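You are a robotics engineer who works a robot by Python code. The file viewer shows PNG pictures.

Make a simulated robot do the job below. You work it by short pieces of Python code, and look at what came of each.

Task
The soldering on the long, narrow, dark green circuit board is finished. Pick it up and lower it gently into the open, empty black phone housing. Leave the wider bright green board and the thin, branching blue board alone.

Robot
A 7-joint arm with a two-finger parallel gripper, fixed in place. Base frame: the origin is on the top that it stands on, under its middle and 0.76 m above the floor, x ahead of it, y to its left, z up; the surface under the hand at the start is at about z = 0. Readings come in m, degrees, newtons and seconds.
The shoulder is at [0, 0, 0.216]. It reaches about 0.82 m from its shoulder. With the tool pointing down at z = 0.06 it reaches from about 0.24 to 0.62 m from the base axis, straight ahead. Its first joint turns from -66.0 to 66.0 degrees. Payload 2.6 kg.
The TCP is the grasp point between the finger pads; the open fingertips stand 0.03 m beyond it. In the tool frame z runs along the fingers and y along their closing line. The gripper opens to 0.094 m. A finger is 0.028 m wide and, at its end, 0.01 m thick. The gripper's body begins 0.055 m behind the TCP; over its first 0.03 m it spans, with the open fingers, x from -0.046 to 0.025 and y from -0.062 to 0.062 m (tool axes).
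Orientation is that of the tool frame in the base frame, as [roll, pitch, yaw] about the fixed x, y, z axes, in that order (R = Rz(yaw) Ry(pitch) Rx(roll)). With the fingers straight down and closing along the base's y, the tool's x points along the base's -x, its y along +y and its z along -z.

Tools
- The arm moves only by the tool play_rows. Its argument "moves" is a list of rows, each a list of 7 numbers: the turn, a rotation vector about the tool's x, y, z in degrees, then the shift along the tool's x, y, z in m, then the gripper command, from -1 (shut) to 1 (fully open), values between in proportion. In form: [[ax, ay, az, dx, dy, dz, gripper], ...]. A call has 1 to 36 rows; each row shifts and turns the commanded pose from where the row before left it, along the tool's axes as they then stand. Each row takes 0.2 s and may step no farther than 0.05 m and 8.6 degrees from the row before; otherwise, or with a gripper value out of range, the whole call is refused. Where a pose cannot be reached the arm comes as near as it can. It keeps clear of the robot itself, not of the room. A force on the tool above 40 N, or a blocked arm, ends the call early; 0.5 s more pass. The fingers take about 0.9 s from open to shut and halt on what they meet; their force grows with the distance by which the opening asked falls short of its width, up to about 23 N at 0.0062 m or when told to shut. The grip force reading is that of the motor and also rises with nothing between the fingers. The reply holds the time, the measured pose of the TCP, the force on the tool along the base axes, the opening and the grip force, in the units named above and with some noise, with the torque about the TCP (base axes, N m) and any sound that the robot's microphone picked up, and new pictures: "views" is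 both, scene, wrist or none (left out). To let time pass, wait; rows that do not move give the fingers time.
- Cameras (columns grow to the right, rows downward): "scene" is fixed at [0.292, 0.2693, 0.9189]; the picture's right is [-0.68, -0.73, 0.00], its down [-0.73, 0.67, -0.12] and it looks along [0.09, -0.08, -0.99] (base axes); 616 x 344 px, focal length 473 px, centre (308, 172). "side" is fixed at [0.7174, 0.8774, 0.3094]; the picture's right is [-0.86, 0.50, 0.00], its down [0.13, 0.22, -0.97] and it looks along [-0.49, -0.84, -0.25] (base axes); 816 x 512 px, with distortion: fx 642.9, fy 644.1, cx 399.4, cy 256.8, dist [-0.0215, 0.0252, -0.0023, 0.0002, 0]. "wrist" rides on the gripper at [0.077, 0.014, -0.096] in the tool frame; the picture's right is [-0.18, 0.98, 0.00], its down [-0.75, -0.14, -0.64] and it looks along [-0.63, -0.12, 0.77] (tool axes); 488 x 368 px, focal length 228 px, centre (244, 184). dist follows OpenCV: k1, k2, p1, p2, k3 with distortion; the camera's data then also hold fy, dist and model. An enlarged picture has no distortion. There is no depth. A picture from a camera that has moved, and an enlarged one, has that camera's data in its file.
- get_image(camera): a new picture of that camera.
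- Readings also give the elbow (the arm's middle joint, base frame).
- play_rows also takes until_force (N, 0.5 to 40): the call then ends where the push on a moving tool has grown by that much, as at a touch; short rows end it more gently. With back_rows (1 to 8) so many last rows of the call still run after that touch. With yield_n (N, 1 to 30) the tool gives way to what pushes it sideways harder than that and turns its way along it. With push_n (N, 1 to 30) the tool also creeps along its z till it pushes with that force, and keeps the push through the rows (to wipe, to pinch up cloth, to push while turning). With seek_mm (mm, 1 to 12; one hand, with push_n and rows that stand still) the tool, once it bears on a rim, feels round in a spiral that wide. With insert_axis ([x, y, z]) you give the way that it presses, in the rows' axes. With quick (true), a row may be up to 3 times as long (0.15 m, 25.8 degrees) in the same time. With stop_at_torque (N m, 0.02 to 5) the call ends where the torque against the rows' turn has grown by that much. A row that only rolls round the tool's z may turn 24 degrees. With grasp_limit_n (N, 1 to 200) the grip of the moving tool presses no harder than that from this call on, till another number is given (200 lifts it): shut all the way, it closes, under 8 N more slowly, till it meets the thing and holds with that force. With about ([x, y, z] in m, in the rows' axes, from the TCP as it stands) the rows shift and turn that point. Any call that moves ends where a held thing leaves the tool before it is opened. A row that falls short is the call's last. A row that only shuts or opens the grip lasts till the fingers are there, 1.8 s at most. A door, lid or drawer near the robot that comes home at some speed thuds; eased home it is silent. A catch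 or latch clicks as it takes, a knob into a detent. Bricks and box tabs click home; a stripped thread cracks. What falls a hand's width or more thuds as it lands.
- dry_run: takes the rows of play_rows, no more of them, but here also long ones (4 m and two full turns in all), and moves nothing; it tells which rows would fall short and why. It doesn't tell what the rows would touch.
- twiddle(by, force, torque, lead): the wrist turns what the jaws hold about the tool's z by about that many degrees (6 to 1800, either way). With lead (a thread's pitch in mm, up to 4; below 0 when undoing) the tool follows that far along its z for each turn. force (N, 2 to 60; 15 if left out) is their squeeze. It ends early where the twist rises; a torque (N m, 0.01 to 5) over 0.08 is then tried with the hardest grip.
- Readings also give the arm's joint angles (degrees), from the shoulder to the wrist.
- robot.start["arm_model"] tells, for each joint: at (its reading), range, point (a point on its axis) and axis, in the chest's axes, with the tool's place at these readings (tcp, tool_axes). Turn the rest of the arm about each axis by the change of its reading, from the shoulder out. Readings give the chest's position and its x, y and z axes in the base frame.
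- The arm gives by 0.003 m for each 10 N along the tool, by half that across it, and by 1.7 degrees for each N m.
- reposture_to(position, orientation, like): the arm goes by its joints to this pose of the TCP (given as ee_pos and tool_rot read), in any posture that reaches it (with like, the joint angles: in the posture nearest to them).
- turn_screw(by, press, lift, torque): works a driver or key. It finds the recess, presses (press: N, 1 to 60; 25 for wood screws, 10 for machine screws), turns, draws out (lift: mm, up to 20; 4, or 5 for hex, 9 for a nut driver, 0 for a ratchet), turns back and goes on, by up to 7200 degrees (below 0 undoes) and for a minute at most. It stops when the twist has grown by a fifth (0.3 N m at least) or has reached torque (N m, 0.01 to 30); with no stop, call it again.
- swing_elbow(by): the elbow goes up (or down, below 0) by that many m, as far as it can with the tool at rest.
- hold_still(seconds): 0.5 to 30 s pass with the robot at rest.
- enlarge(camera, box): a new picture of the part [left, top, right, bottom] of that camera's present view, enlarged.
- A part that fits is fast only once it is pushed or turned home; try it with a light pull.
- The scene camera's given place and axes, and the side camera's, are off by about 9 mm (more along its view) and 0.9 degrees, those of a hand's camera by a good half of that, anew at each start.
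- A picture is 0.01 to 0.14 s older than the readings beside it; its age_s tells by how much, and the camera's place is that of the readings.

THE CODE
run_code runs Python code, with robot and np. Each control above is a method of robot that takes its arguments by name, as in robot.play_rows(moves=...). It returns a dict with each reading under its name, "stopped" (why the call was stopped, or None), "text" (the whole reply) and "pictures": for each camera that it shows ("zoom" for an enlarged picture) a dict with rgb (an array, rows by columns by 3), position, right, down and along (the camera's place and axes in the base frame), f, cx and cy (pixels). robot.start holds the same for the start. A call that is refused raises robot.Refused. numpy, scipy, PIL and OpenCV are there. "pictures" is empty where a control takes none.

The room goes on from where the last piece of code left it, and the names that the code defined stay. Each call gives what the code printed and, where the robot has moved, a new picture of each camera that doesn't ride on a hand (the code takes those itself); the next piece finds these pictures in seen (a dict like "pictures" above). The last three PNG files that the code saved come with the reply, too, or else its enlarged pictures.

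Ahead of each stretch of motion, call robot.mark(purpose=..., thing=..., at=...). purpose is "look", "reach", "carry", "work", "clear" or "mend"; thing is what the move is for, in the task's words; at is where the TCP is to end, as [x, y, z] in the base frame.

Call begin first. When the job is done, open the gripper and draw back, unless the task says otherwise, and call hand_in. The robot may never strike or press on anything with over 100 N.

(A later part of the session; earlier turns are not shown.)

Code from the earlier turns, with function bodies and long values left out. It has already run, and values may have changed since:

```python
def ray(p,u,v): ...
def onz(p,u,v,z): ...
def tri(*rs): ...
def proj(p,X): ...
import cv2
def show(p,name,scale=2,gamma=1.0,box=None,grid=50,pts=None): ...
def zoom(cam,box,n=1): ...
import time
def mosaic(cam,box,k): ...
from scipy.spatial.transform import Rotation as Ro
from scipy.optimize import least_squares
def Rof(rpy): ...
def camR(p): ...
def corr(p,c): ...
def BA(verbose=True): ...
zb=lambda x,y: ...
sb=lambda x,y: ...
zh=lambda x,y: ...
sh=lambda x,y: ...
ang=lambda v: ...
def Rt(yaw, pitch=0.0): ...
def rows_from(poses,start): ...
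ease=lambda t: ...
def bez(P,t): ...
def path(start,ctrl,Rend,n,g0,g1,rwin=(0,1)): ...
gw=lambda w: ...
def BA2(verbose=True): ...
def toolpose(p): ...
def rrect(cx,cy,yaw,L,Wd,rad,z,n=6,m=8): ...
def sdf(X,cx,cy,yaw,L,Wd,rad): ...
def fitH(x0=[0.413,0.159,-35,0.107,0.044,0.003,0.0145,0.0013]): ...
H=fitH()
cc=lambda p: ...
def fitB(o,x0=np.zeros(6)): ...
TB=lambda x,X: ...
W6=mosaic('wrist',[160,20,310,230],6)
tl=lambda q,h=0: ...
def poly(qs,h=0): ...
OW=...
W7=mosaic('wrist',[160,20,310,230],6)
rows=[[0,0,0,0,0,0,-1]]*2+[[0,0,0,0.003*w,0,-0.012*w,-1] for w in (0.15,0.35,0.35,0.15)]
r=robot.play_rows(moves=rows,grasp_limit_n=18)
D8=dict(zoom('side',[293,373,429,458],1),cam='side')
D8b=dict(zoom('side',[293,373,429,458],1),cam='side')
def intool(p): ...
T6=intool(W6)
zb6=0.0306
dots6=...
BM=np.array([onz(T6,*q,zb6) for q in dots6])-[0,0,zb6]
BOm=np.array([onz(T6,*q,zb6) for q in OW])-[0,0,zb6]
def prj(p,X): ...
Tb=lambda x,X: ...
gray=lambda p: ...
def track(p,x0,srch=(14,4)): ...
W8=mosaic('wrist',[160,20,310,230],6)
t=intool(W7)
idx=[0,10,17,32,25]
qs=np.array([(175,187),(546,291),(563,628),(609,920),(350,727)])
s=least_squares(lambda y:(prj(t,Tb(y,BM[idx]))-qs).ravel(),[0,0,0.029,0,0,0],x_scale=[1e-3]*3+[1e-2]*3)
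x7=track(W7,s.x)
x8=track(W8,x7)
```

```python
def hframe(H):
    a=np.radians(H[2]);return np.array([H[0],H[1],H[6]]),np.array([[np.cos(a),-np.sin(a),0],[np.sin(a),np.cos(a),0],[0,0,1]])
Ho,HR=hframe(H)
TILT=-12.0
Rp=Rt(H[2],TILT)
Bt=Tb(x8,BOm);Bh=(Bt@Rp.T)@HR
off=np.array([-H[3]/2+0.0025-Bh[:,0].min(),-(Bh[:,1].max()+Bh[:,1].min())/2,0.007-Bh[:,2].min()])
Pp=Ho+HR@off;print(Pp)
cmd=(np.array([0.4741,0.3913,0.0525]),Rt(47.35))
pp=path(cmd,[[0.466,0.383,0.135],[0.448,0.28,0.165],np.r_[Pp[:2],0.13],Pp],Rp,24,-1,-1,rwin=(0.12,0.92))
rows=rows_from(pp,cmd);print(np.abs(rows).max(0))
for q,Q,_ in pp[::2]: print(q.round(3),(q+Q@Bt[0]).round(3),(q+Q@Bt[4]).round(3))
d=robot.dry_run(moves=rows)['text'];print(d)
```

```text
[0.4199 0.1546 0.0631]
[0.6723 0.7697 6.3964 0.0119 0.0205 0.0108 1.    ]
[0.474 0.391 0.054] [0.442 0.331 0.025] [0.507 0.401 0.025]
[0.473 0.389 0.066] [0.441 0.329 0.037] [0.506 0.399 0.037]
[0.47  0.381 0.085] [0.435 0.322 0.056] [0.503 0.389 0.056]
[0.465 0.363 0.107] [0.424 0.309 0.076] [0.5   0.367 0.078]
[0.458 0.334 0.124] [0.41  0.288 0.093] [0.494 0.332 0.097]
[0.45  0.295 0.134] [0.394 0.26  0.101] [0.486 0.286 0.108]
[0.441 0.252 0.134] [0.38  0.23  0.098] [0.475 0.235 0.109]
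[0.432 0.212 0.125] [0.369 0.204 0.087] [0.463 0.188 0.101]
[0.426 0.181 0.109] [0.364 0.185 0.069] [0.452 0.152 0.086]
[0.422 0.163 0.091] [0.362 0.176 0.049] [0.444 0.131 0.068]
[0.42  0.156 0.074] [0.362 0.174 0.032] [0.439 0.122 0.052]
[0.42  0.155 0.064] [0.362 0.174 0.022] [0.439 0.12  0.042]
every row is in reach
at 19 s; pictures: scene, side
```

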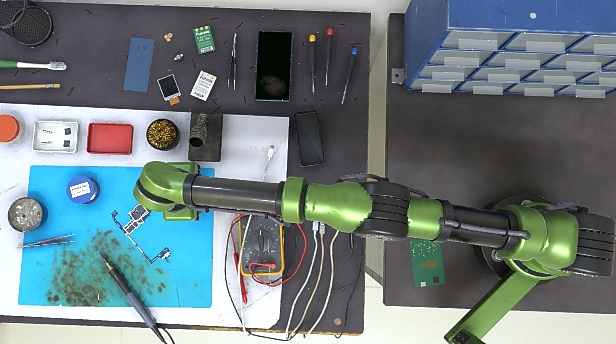

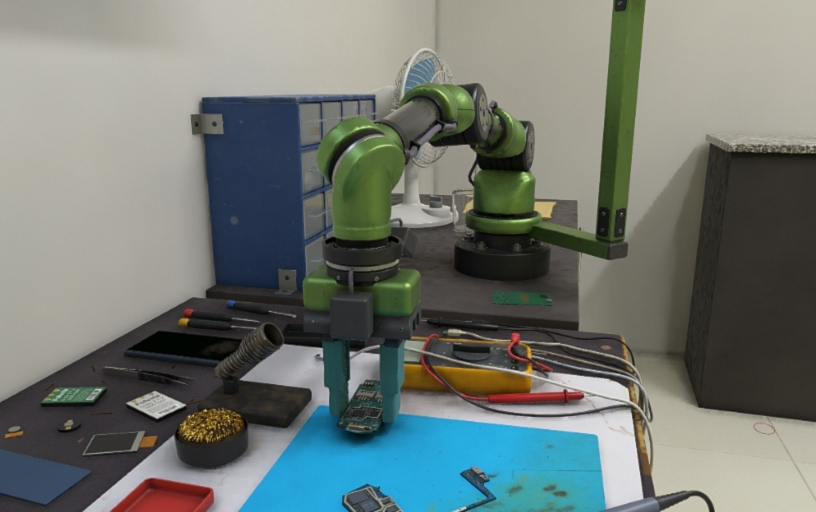

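```python
robot.mark(purpose='carry',thing='long, narrow, dark green circuit board',at=[float(v) for v in Pp])
r=robot.play_rows(moves=rows);cmd=pp[-1][:2];print(r['text']);r9=r
D9=dict(zoom('side',[255,282,391,367],2),cam='side')
W9=mosaic('wrist',[150,10,310,250],6);x9=track(W9,x8)
print(toolpose(W9)[0])
show(W9,'a.png',1,0.6,grid=100,pts=prj(cc(W9),rrect(*H[:7])));show(D9,'b.png',2,0.6)
```

```text
clock: 24.3
ee_pos: [0.4214, 0.1533, 0.0634]
tool_rot: [180.0, 11.9, 145.5]
force: [0.0, 0.4, -1.0]
wrist_torque: [-0.02, -0.03, -0.02]
gripper_width: 0.0387
grip_force: 17.2
joint angles: [-35.1, 33.4, -13.4, 103.3, -16.2, 44.1, 51.0]
elbow: [0.162, 0.1071, 0.4603]
joints allow a turn about the tool's z of: [150.0, -250.0]
chest position: [0.001, -0.0003, 0.2168]
chest axes: [[1.0, 0.0, 0.0], [0.0, 1.0, 0.0], [0.0, 0.0, 1.0]]
37 pts, rms 0.08 pos mm [ 1.75  1.4  29.19] rot [-0.06  0.07 -0.8 ]
[0.4221 0.1526 0.0615]
at 24 s; pictures: scene, side, a.png, b.png
```

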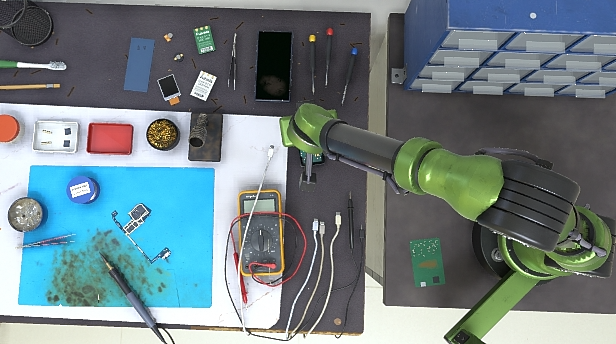

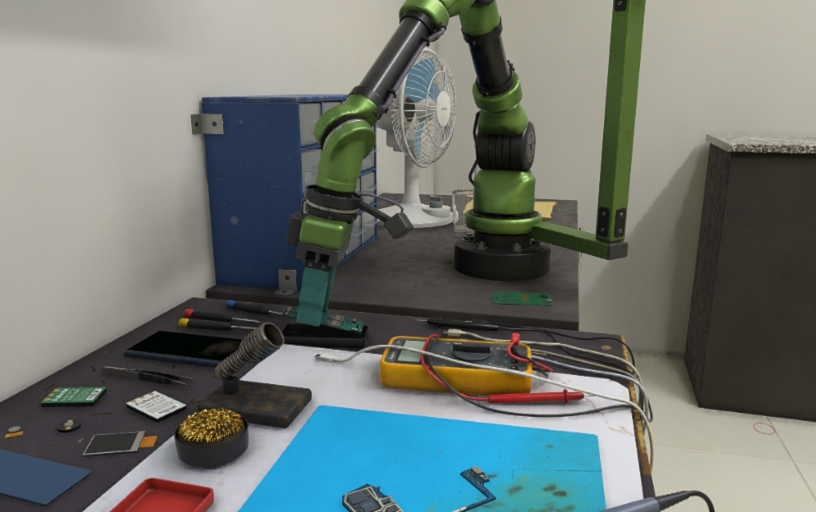

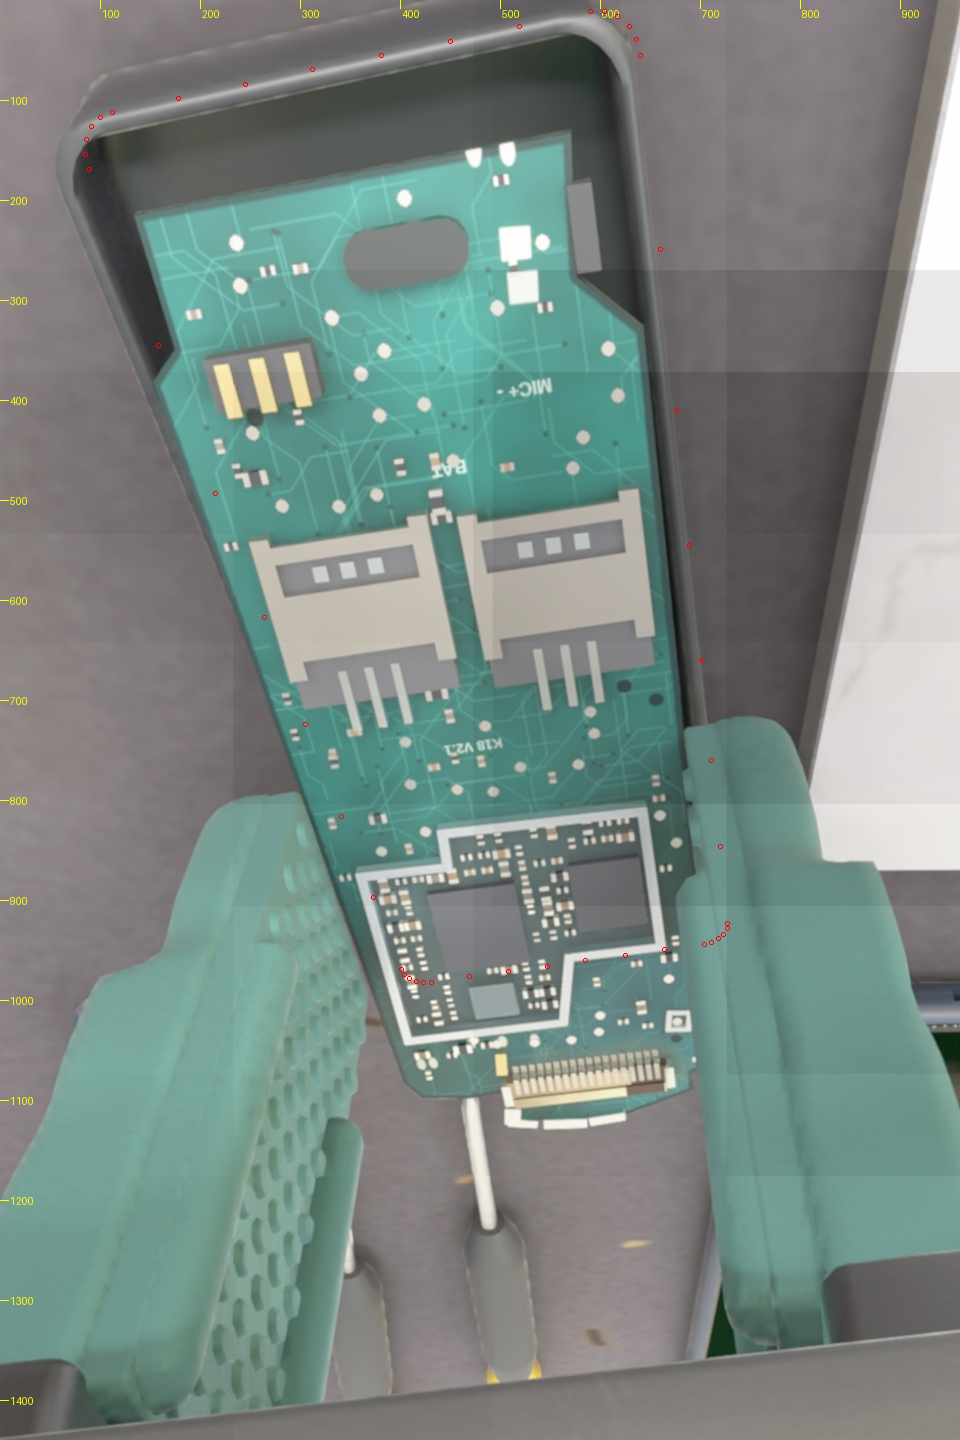

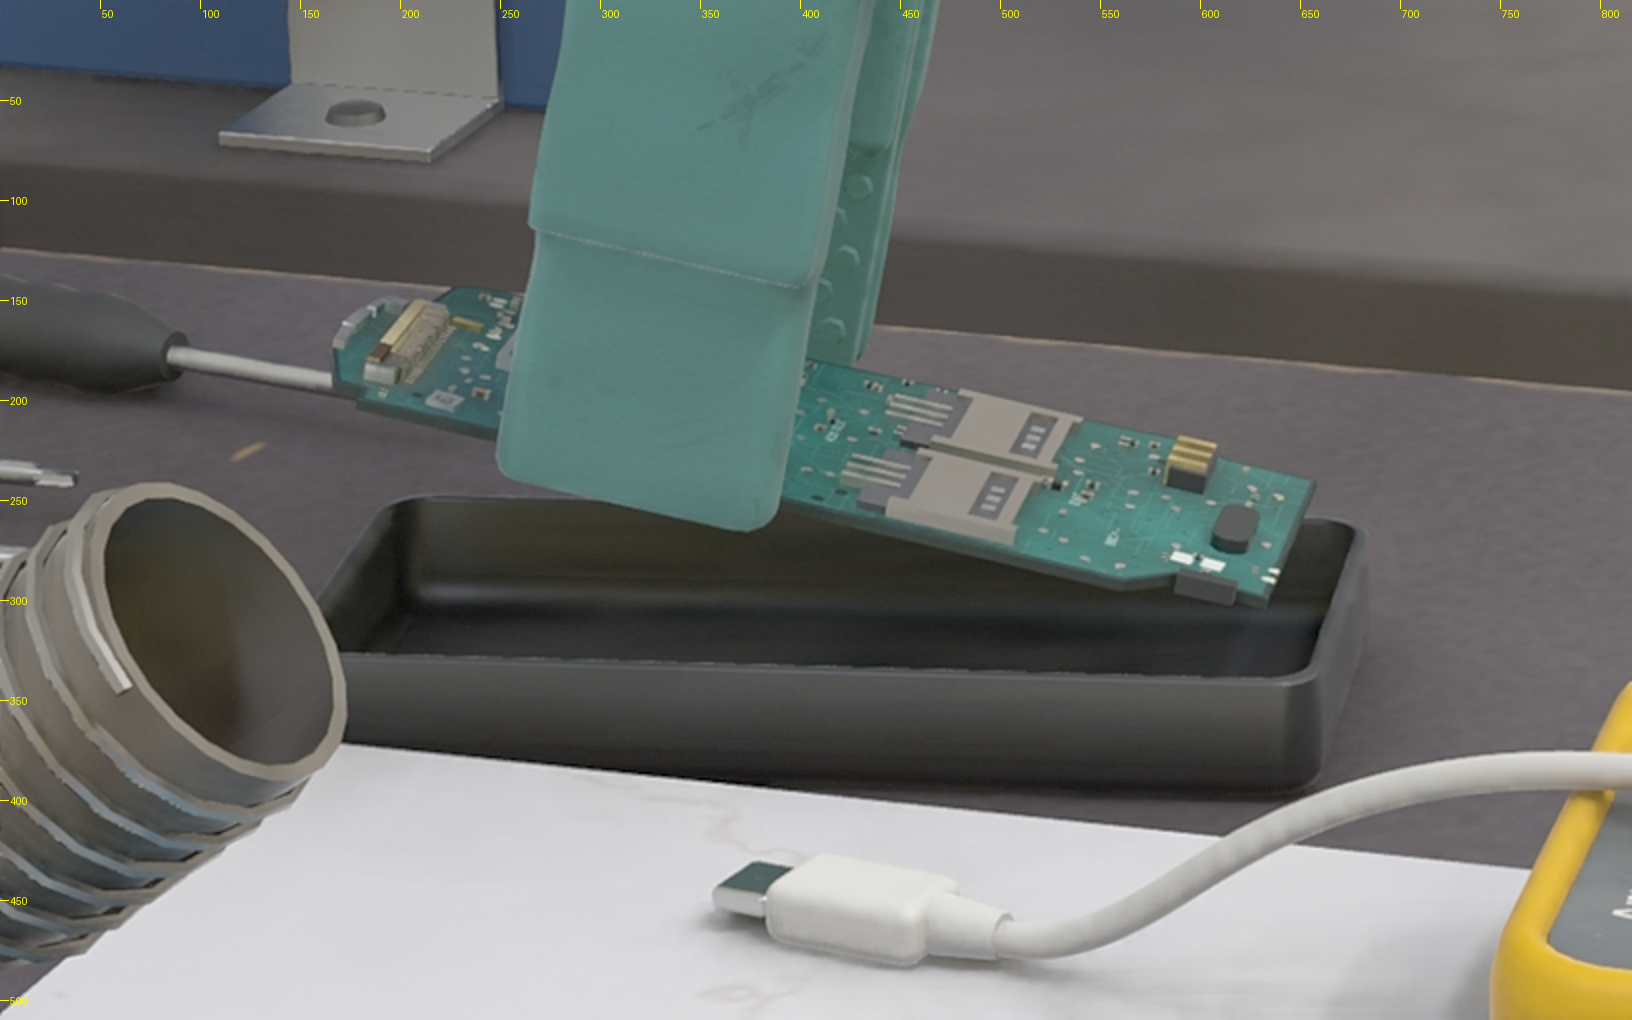

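```python
show(W9,'a.png',2.2,0.55,box=(30,0,740,450),grid=50);show(W9,'b.png',2.2,0.55,box=(130,400,760,830),grid=50)
show(D9,'c.png',3,0.6,box=(150,130,700,400),grid=50)
```

```text
at 24 s; pictures: a.png, b.png, c.png
```

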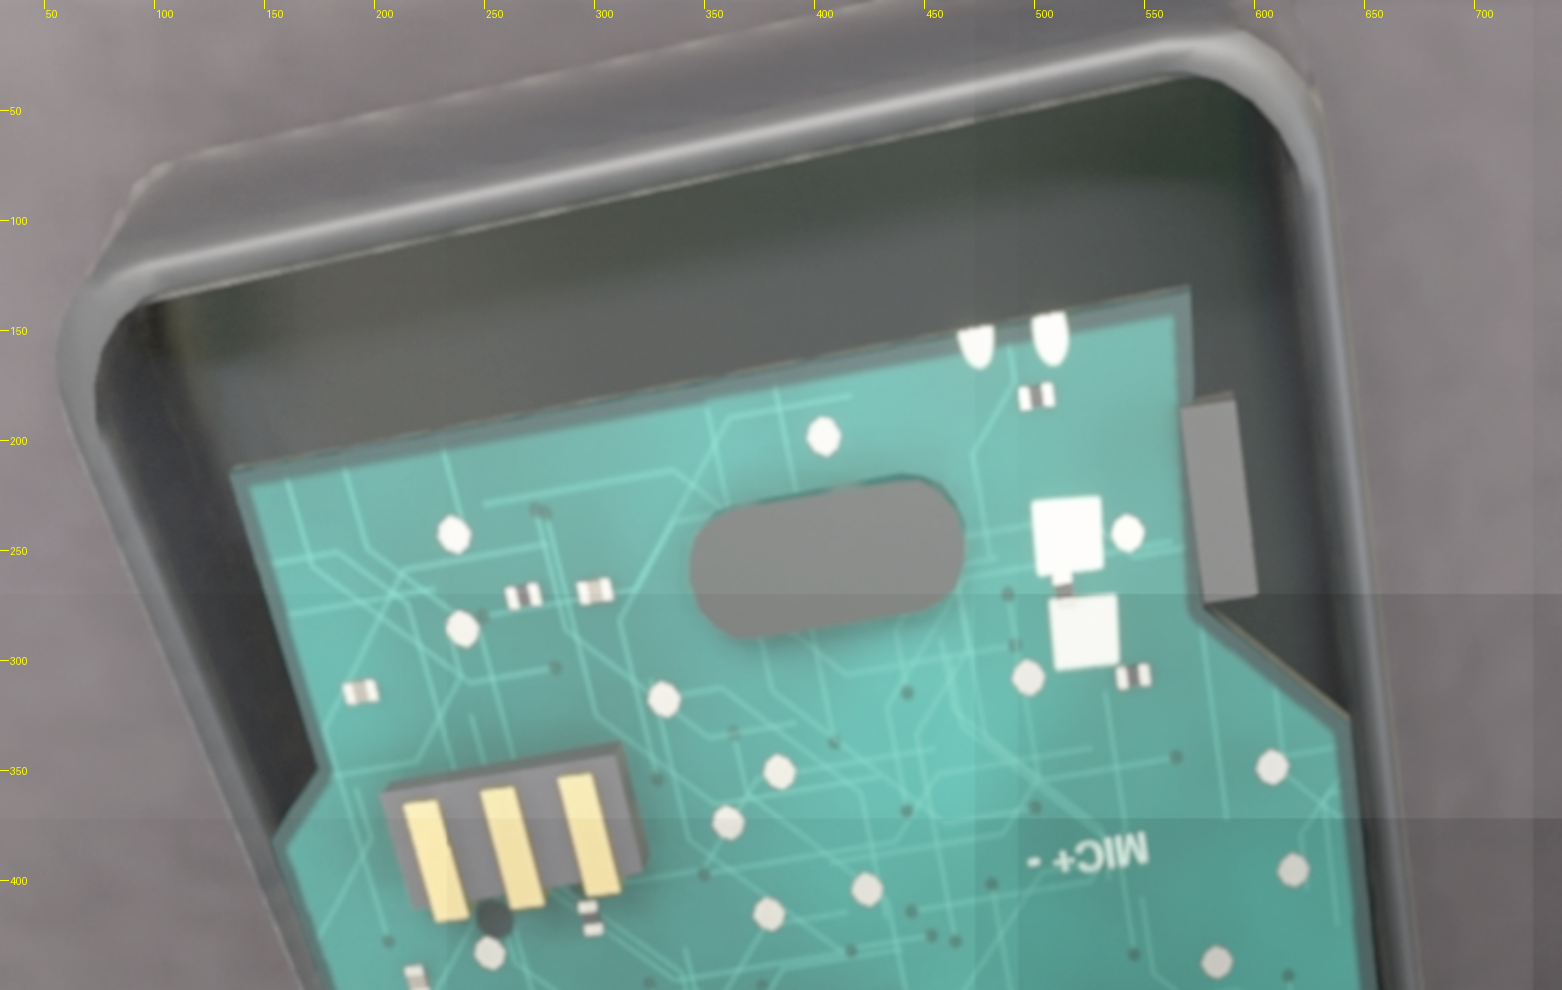

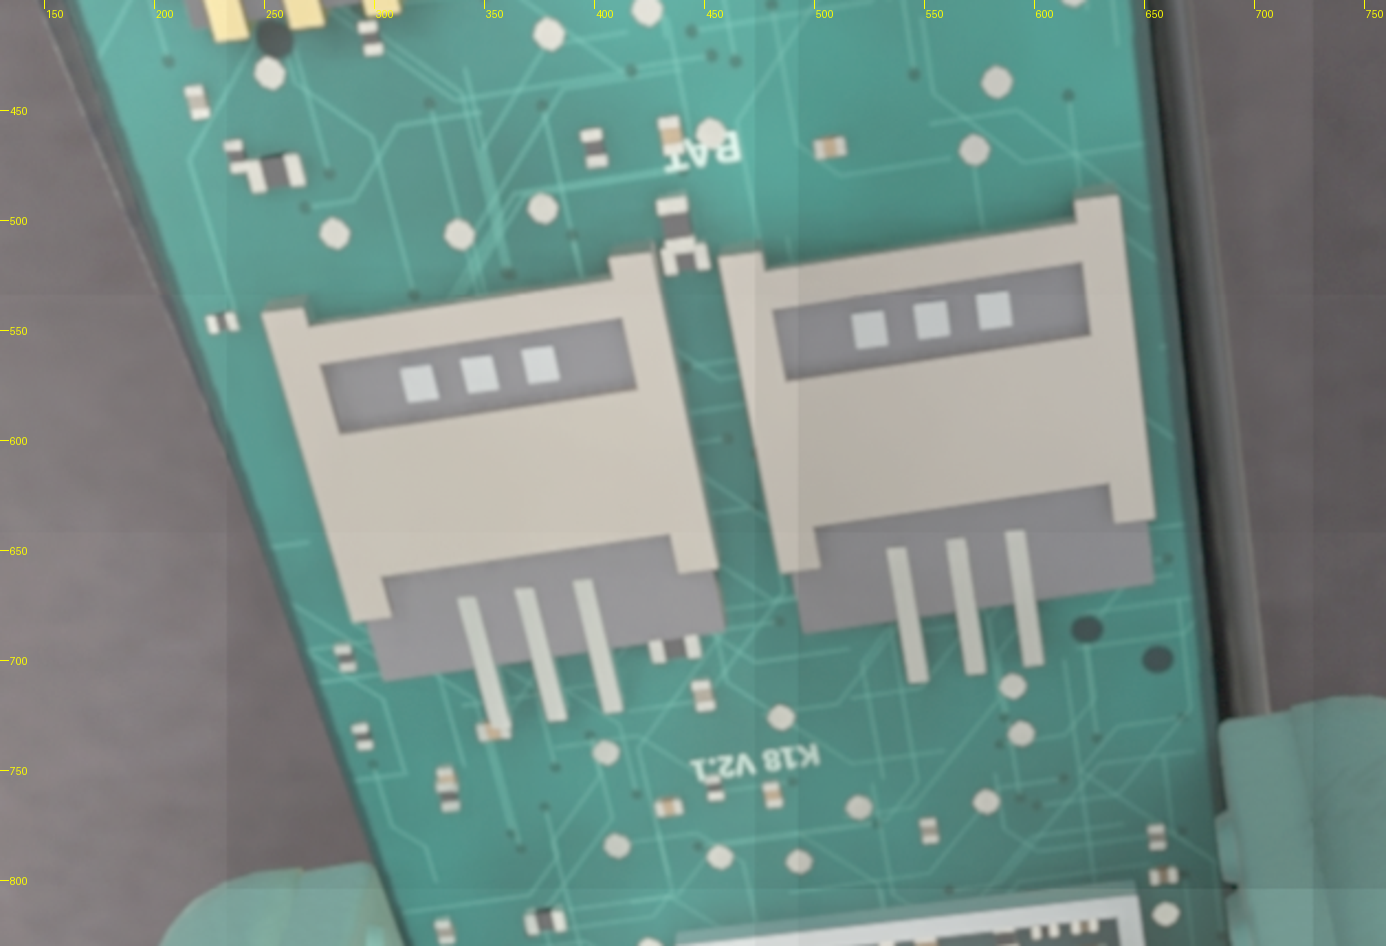

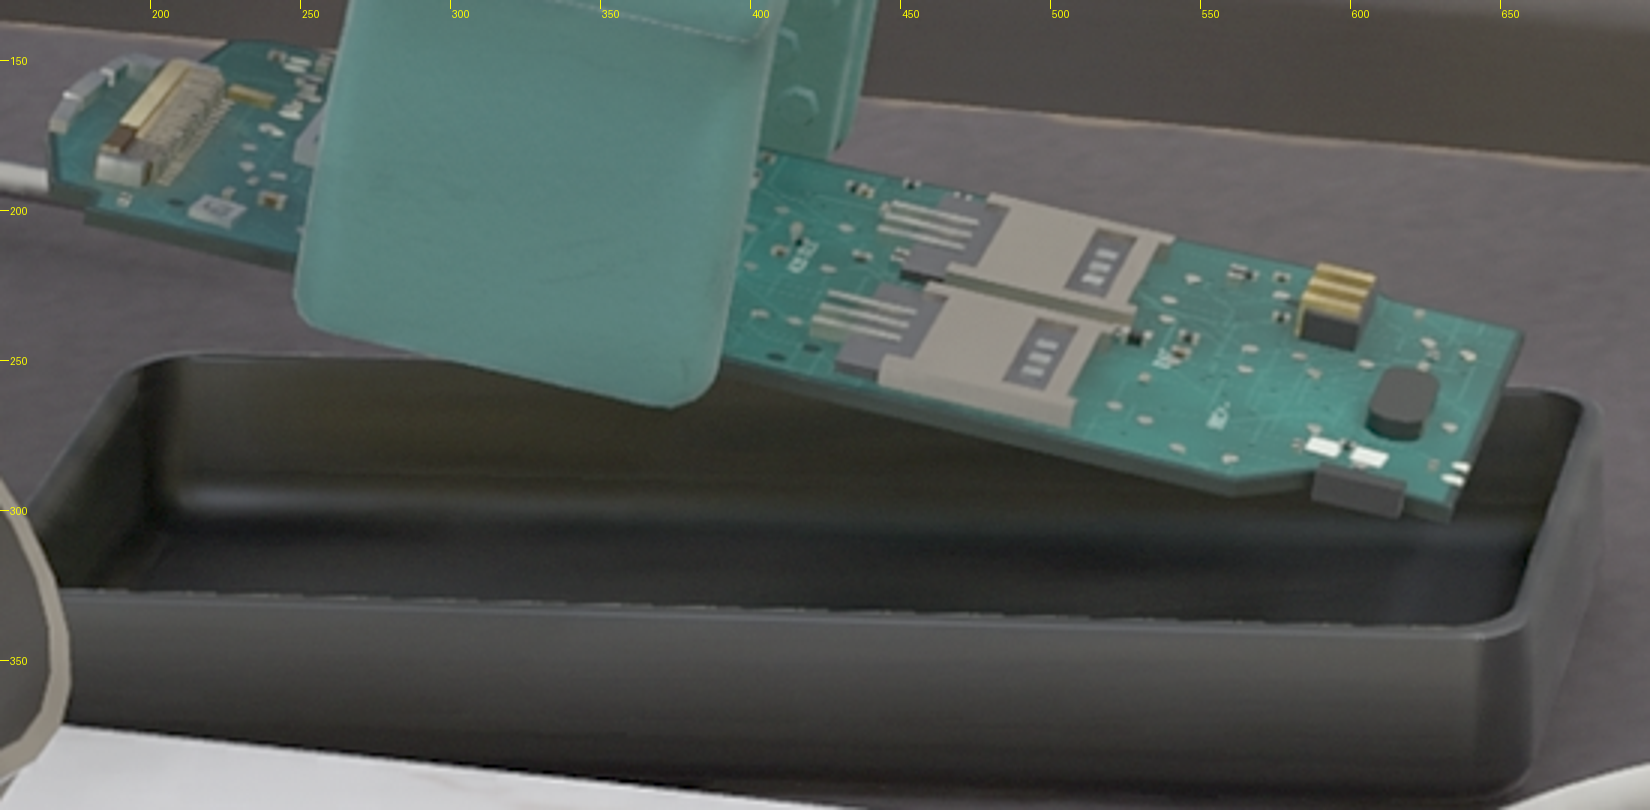

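```python
wa=lambda x,y:(30+x/2.2,y/2.2);wb=lambda x,y:(130+x/2.2,400+y/2.2);dc=lambda x,y:(150+x/3,130+y/3)
rim9=[(wa(*q),0) for q in [(170,300),(620,198),(1170,79),(97,430),(270,838),(1308,215),(1365,750),(112,335),(1265,112)]]+[(wa(*q),1) for q in [(62,410),(300,975),(1340,240),(1424,980)]]+[(wb(*q),1) for q in [(180,340),(1268,700)]]
sd9=[(BOm[0],dc(1523,332)),(BOm[14],dc(1453,505)),(BM[0],dc(1467,355)),(BM[2],dc(1449,427)),(BM[10],dc(1230,458)),(BM[11],dc(1177,448)),(BM[17],dc(812,348)),(BM[18],dc(776,357)),(BOm[11],dc(87,209))]
def fitT(Wp,xb,rim,Dp,sd,wside=1):
    P,R=toolpose(Wp);t=intool(Wp);ps=cc(Dp)
    def pose(y):return P+y[:3],Ro.from_rotvec(y[3:]).as_matrix()@R
    def cam(y):
        p,Q=pose(y);q=dict(t);q['position']=p+Q@t['position']
        for a in('right','down','along'):q[a]=Q@t[a]
        return q
    def res(y):
        p,Q=pose(y);q=cam(y)
        r=[(sdf(onz(q,*uv,H[6]-0.0003),*H[:6])[0]-o*H[7])/0.00015 for uv,o in rim]
        for X,uv in sd:r+=list(wside*(proj(ps,p+Q@Tb(xb,X))-uv)/2.0)
        return np.r_[r,y[:3]/0.003,y[3:]/np.radians([0.2,0.2,0.5])]
    s=least_squares(res,np.zeros(6),x_scale=[1e-3]*3+[1e-2]*3);print(s.fun.round(1));print(s.x[:3]*1000,np.degrees(s.x[3:]))
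    p,Q=pose(s.x);return p,Q,cam(s.x)
def rep(p,Q,xb):
    Bh=((p+Tb(xb,BOm)@Q.T)-Ho)@HR*1000;print(Bh[[0,14,2,12,3,11,7,8]].round(1).tolist())
    print('finger',(((p+np.array([[0.0135,0.0225,0.03],[0.0135,-0.0225,0.03]])@Q.T)-Ho)@HR*1000).round(1).tolist(),'rpy',Ro.from_matrix(HR.T@Q@np.diag([-1.,1,-1])).as_euler('xyz',degrees=True))
for w in(0,1):
    p9,Q9,c9=fitT(W9,x9,rim9,D9,sd9,w);rep(p9,Q9,x9)
print(H[3]/2,H[4]/2)
show(W9,'a.png',1.5,0.55,box=(30,0,760,830),pts=prj(c9,np.r_[rrect(*H[:7]),rrect(*H[:3],H[3]+2*H[7],H[4]+2*H[7],H[5]+H[7],H[6])]))
```

```text
[ 0.   0.7  0.4  2.1  0.6  1.8  0.2 -0.7 -1.1 -0.2 -1.4 -0.5  0.  -0.8
 -0.7  0.   0.  -0.   0.   0.   0.   0.   0.   0.   0.   0.   0.   0.
  0.   0.   0.   0.   0.  -0.1  0.7  0.1 -0.2 -0.3 -0.9]
[-0.4493  2.0036  0.1692] [-0.0336 -0.0606 -0.4556]
[[-49.1, -16.7, 5.5], [-48.5, 18.1, 5.6], [-37.4, -19.7, 8.0], [-34.5, 21.7, 8.6], [41.7, -18.3, 24.8], [45.6, 19.3, 25.6], [52.1, -0.0, 27.0], [52.1, 7.2, 27.0]]
finger [[2.2, 23.3, 15.5], [2.1, -21.7, 15.6]] rpy [ -0.0895 -12.0669  -0.0376]
[-0.5 -0.1 -0.8  3.2  1.8  2.9  1.2 -0.6 -0.9  0.8 -0.2  0.7  1.   0.5
 -0.1  1.4  1.2  0.1  1.   1.   1.4  0.7  1.4  0.5  1.   0.2  0.9  0.6
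  0.6  0.7  0.5  0.9 -0.1 -0.2  0.6  0.4  1.3 -0.5 -1.1]
[-0.5658  1.8979  1.0597] [ 0.2504 -0.0974 -0.5384]
[[-49.3, -16.5, 6.5], [-48.6, 18.2, 6.7], [-37.5, -19.6, 8.9], [-34.6, 21.8, 9.7], [41.6, -18.4, 25.6], [45.5, 19.2, 26.5], [52.0, -0.1, 27.8], [52.0, 7.1, 27.8]]
finger [[2.1, 23.3, 16.5], [2.0, -21.7, 16.4]] rpy [  0.1704 -11.9351  -0.1743]
0.05303175947691245 0.022430098943374804
at 24 s; pictures: a.png
```

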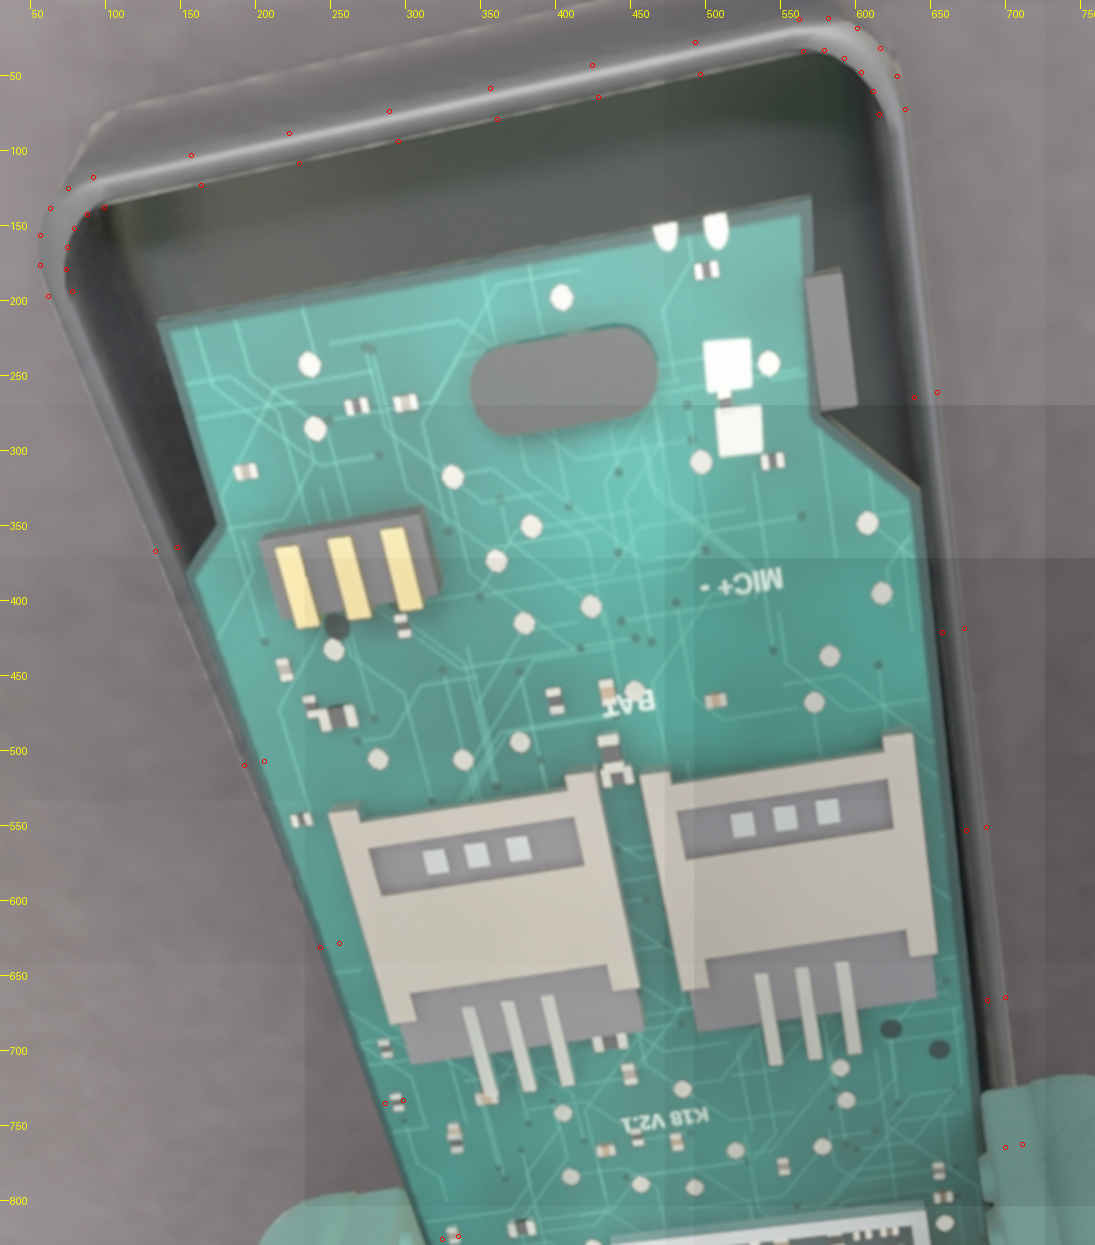

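```python
def hrows(steps,Q,g=-1):
    return [[0,0,0]+[float(v) for v in Q.T@HR@(np.array(s)/1000)]+[g] for s in steps]
steps=[(-0.3,-0.45,-0.8),(-0.5,-0.45,-1.9),(-0.4,-0.15,-2.4),(-0.3,0,-2.4),(-0.3,0,-2.2),(-0.2,0,-1.8),(0,0,-1.0)]
robot.mark(purpose='carry',thing='long, narrow, dark green circuit board',at=[float(v) for v in p9+HR@np.array([-2.6,-1.05,-16])/1000])
r=robot.play_rows(moves=hrows(steps,Q9),until_force=3);print(r['text'])
D10=dict(zoom('side',[255,282,391,367],2),cam='side')
W10=mosaic('wrist',[140,0,300,230],6);x10=track(W10,x9)
print(toolpose(W10)[0])
show(W10,'a.png',2,0.55,box=(40,0,820,850),grid=50);show(D10,'c.png',3,0.6,box=(150,170,700,400),grid=50)
```

```text
clock: 26.0
ee_pos: [0.4189, 0.1527, 0.0516]
tool_rot: [-179.9, 11.9, 145.5]
force: [0.9, -0.3, -0.8]
wrist_torque: [-0.02, 0.0, -0.01]
gripper_width: 0.0388
grip_force: 17.5
joint angles: [-35.2, 34.5, -13.3, 104.2, -15.5, 41.8, 52.1]
elbow: [0.1637, 0.1102, 0.4559]
joints allow a turn about the tool's z of: [150.0, -250.0]
chest position: [0.001, -0.0003, 0.2168]
chest axes: [[1.0, 0.0, 0.0], [0.0, 1.0, 0.0], [0.0, 0.0, 1.0]]
37 pts, rms 0.14 pos mm [ 1.91  1.41 30.27] rot [-0.14  5.28 -1.07]
[0.4187 0.1517 0.05  ]
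at 26 s; pictures: scene, side, a.png, c.png
```

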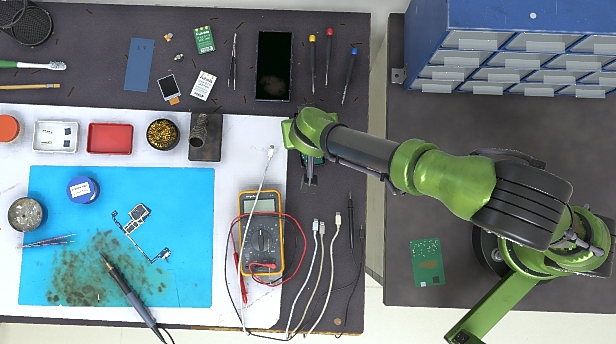

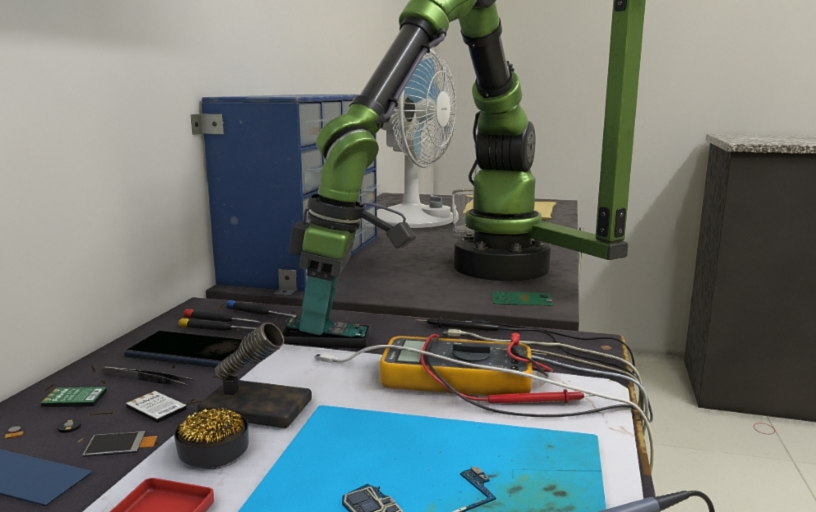

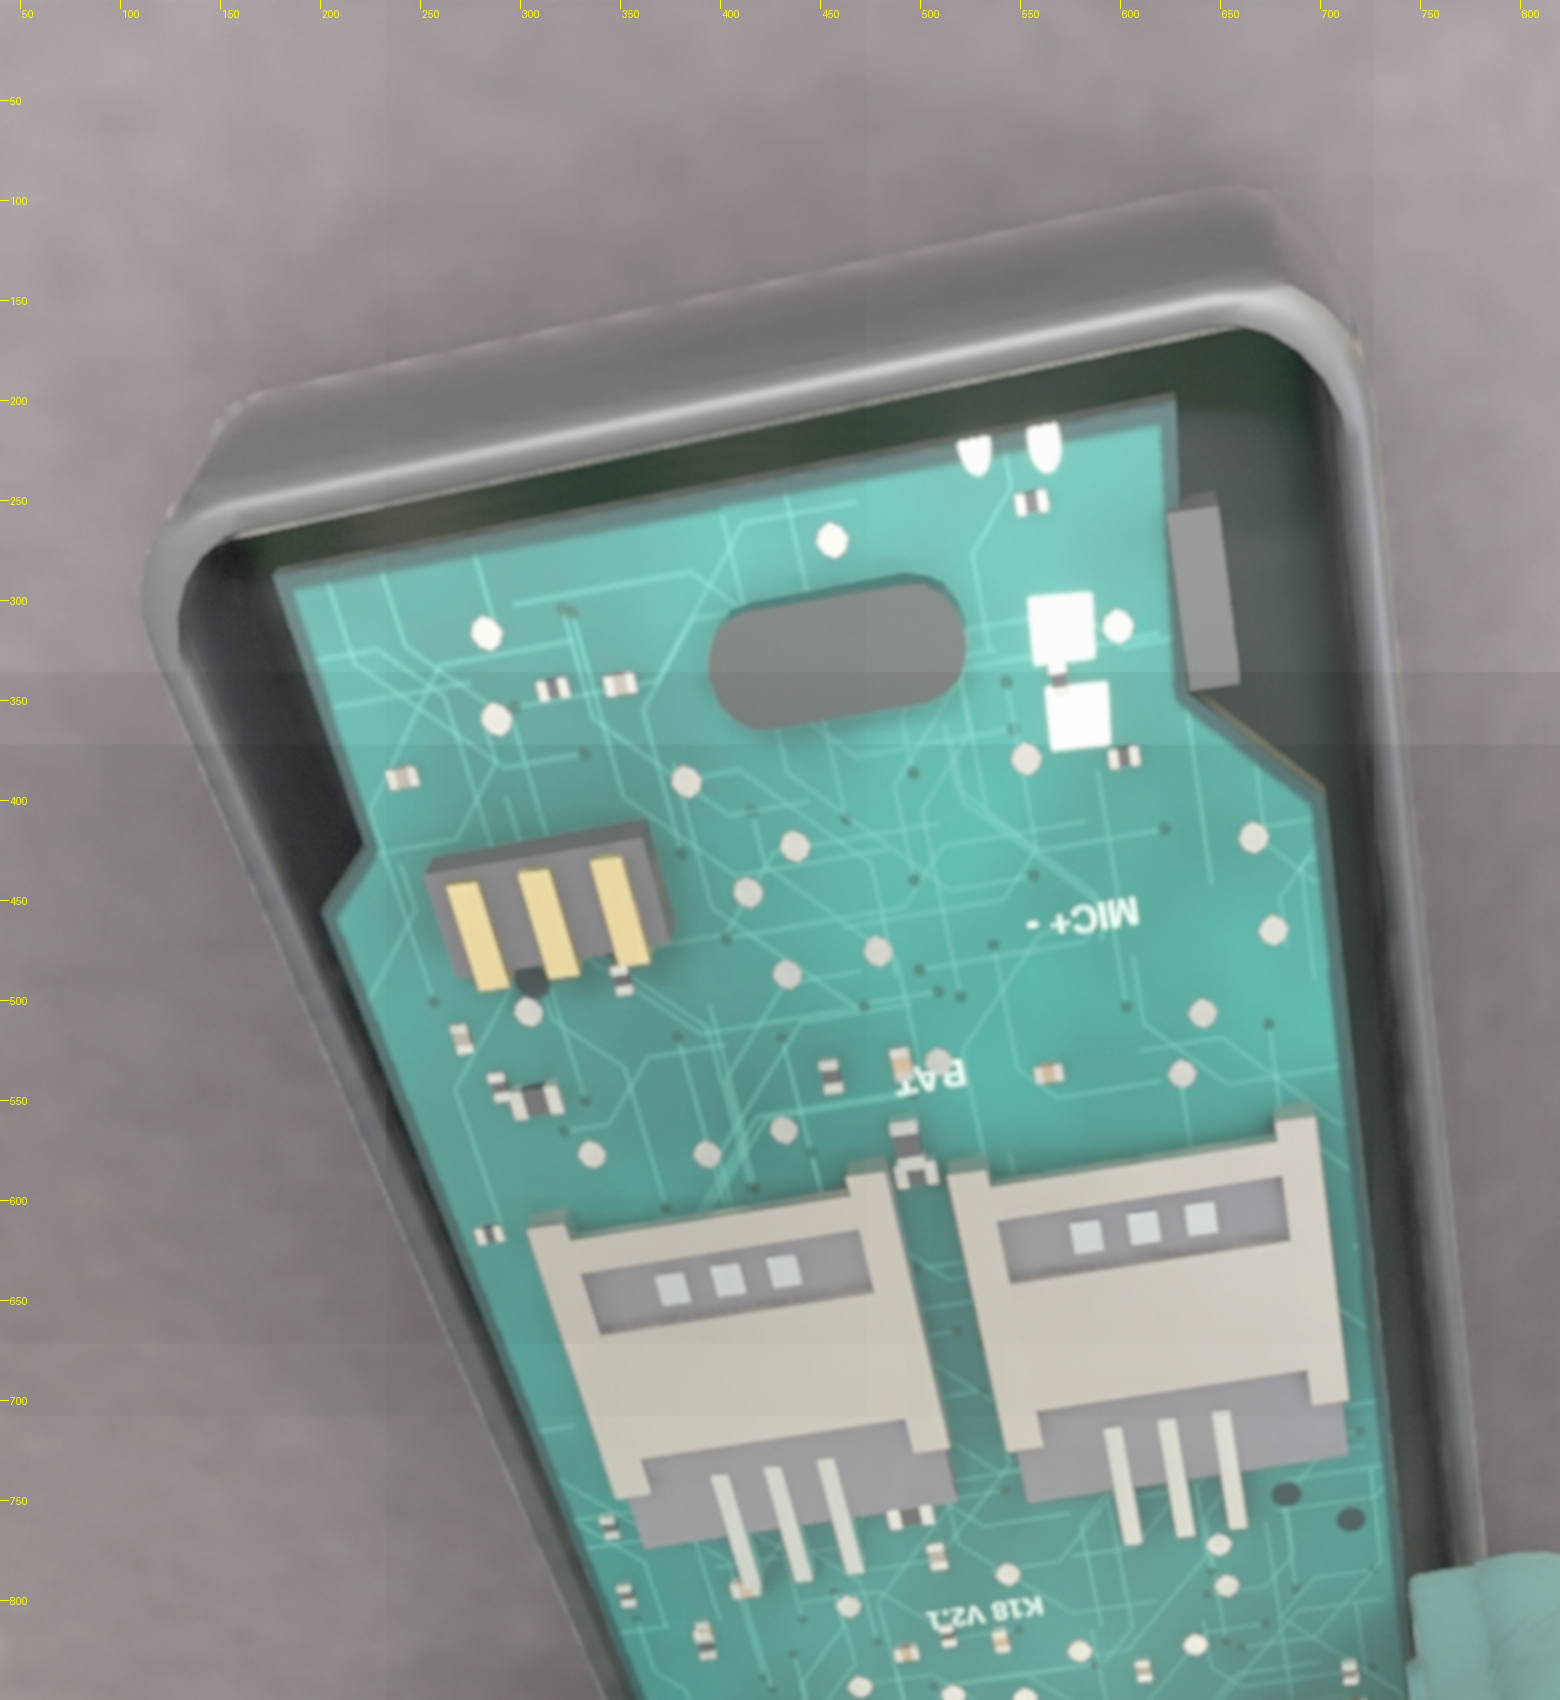

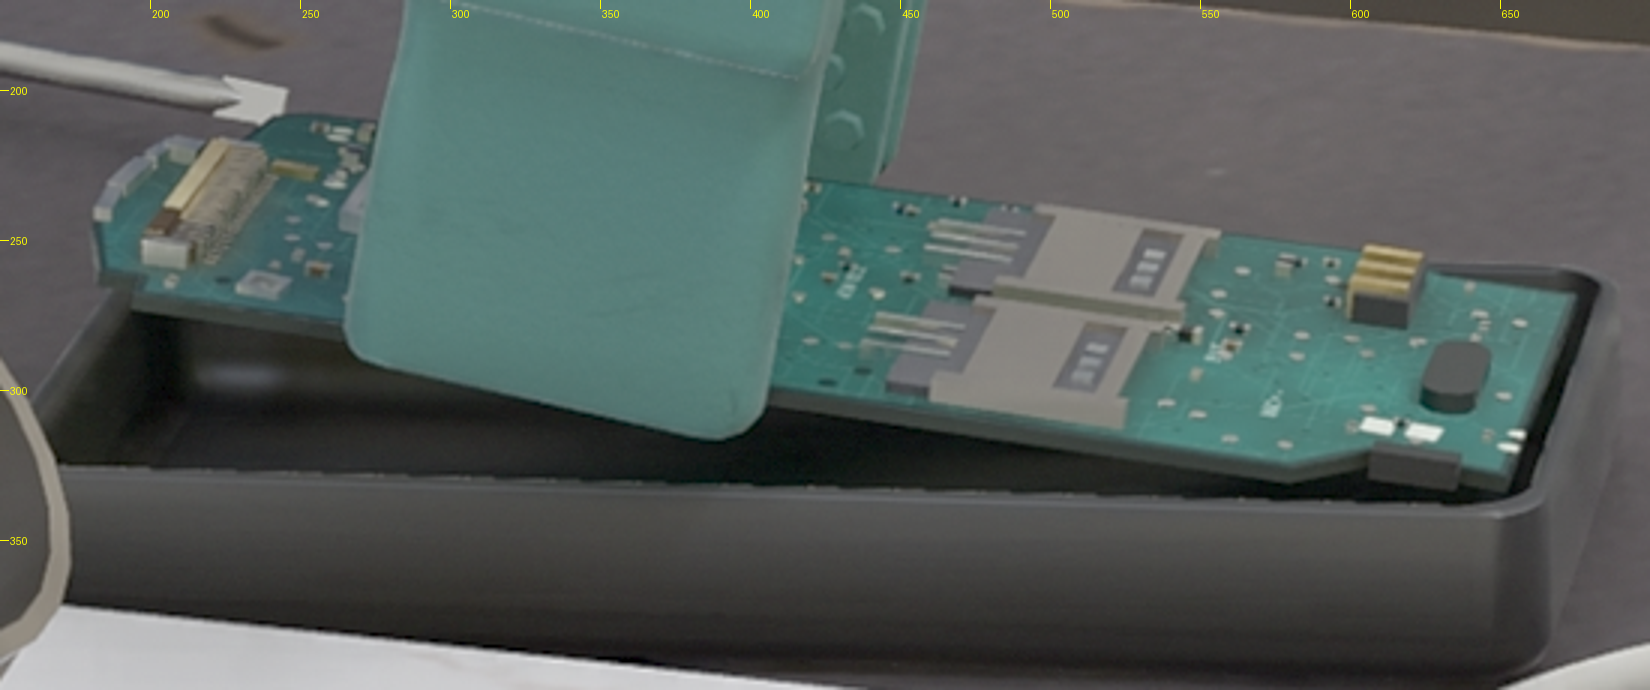

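```python
wa=lambda x,y:(40+x/2,y/2);dc=lambda x,y:(150+x/3,170+y/3)
rim10=[(wa(*q),0) for q in [(250,536),(740,428),(1220,329),(180,645),(300,905),(1352,450),(1385,800),(1442,1400),(194,570),(1312,362)]]+[(wa(*q),1) for q in [(147,640),(384,1200),(603,1695),(1383,480),(1488,1550)]]
p10,Q10,c10=fitT(W10,x10,rim10,D10,[],0);rep(p10,Q10,x10)
sd10=[(BOm[0],dc(1576,293)),(BOm[14],dc(1509,475)),(BM[0],dc(1519,323)),(BM[2],dc(1503,396)),(BM[10],dc(1285,444)),(BM[11],dc(1230,439)),(BM[17],dc(863,371)),(BM[18],dc(827,382)),(BOm[11],dc(135,295))]
for Dp,sd,xb,p_,Q_ in[(D9,sd9,x9,p9,Q9),(D10,sd10,x10,p10,Q10)]:
    print(np.array([proj(cc(Dp),p_+Q_@Tb(xb,X))-uv for X,uv in sd]).round(1).tolist())
def shift(a,b,box):
    l,t,r_,bt=box;A=gray(a)[t:bt,l:r_];S=14
    m=cv2.matchTemplate(gray(b)[t-S:bt+S,l-S:r_+S],A,cv2.TM_CCOEFF_NORMED);j,i=np.unravel_index(m.argmax(),m.shape);return i-S,j-S,round(float(m.max()),2)
print(shift(D9,D10,(635,330,675,375)),shift(D9,D10,(665,250,700,290)),shift(D9,D10,(172,305,200,340)))
show(W10,'a.png',5,0.5,box=(100,240,380,560),grid=50,pts=prj(c10,rrect(*H[:7],n=6,m=30)))
Z10=dict(zoom('scene',[258,122,363,181],3),cam='scene');show(Z10,'b.png',3,0.6,box=(150,100,470,300),pts=prj(cc(Z10),rrect(*H[:7],m=20)))
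show(D10,'c.png',3,0.55,box=(150,170,700,400),pts=prj(cc(D10),rrect(*H[:7],m=20)))
```

```text
[-0.1  1.   0.6  1.2 -1.5  1.6  0.8 -0.8 -0.8 -1.6 -0.1  1.1 -0.3 -0.8
  0.3  0.4  0.8 -0.1  0.1 -0.1 -0.4]
[ 1.3093  2.4873 -0.2375] [ 0.0115 -0.0122 -0.2005]
[[-51.0, -18.4, -1.6], [-50.7, 16.3, -1.6], [-39.1, -21.3, -0.2], [-36.5, 20.1, 0.1], [41.2, -19.3, 9.3], [44.9, 18.3, 9.7], [51.6, -0.9, 10.5], [51.5, 6.3, 10.5]]
finger [[0.9, 22.0, 3.7], [1.0, -23.0, 3.7]] rpy [ -0.0505 -12.0386   0.1327]
[[2.7, 2.4], [0.2, 1.9], [1.9, 2.9], [1.5, 2.7], [0.9, 2.0], [0.5, 1.7], [1.1, 1.2], [1.5, 1.0], [1.9, -0.3]]
[[-5.2, 8.0], [-6.7, 6.5], [-5.4, 7.8], [-5.7, 7.8], [-6.3, 7.8], [-6.3, 7.4], [-6.2, 7.0], [-5.8, 7.1], [-6.1, 5.9]]
(np.int64(6), np.int64(-1), 0.96) (np.int64(6), np.int64(0), 0.93) (np.int64(7), np.int64(-1), 0.99)
at 26 s; pictures: a.png, b.png, c.png
```

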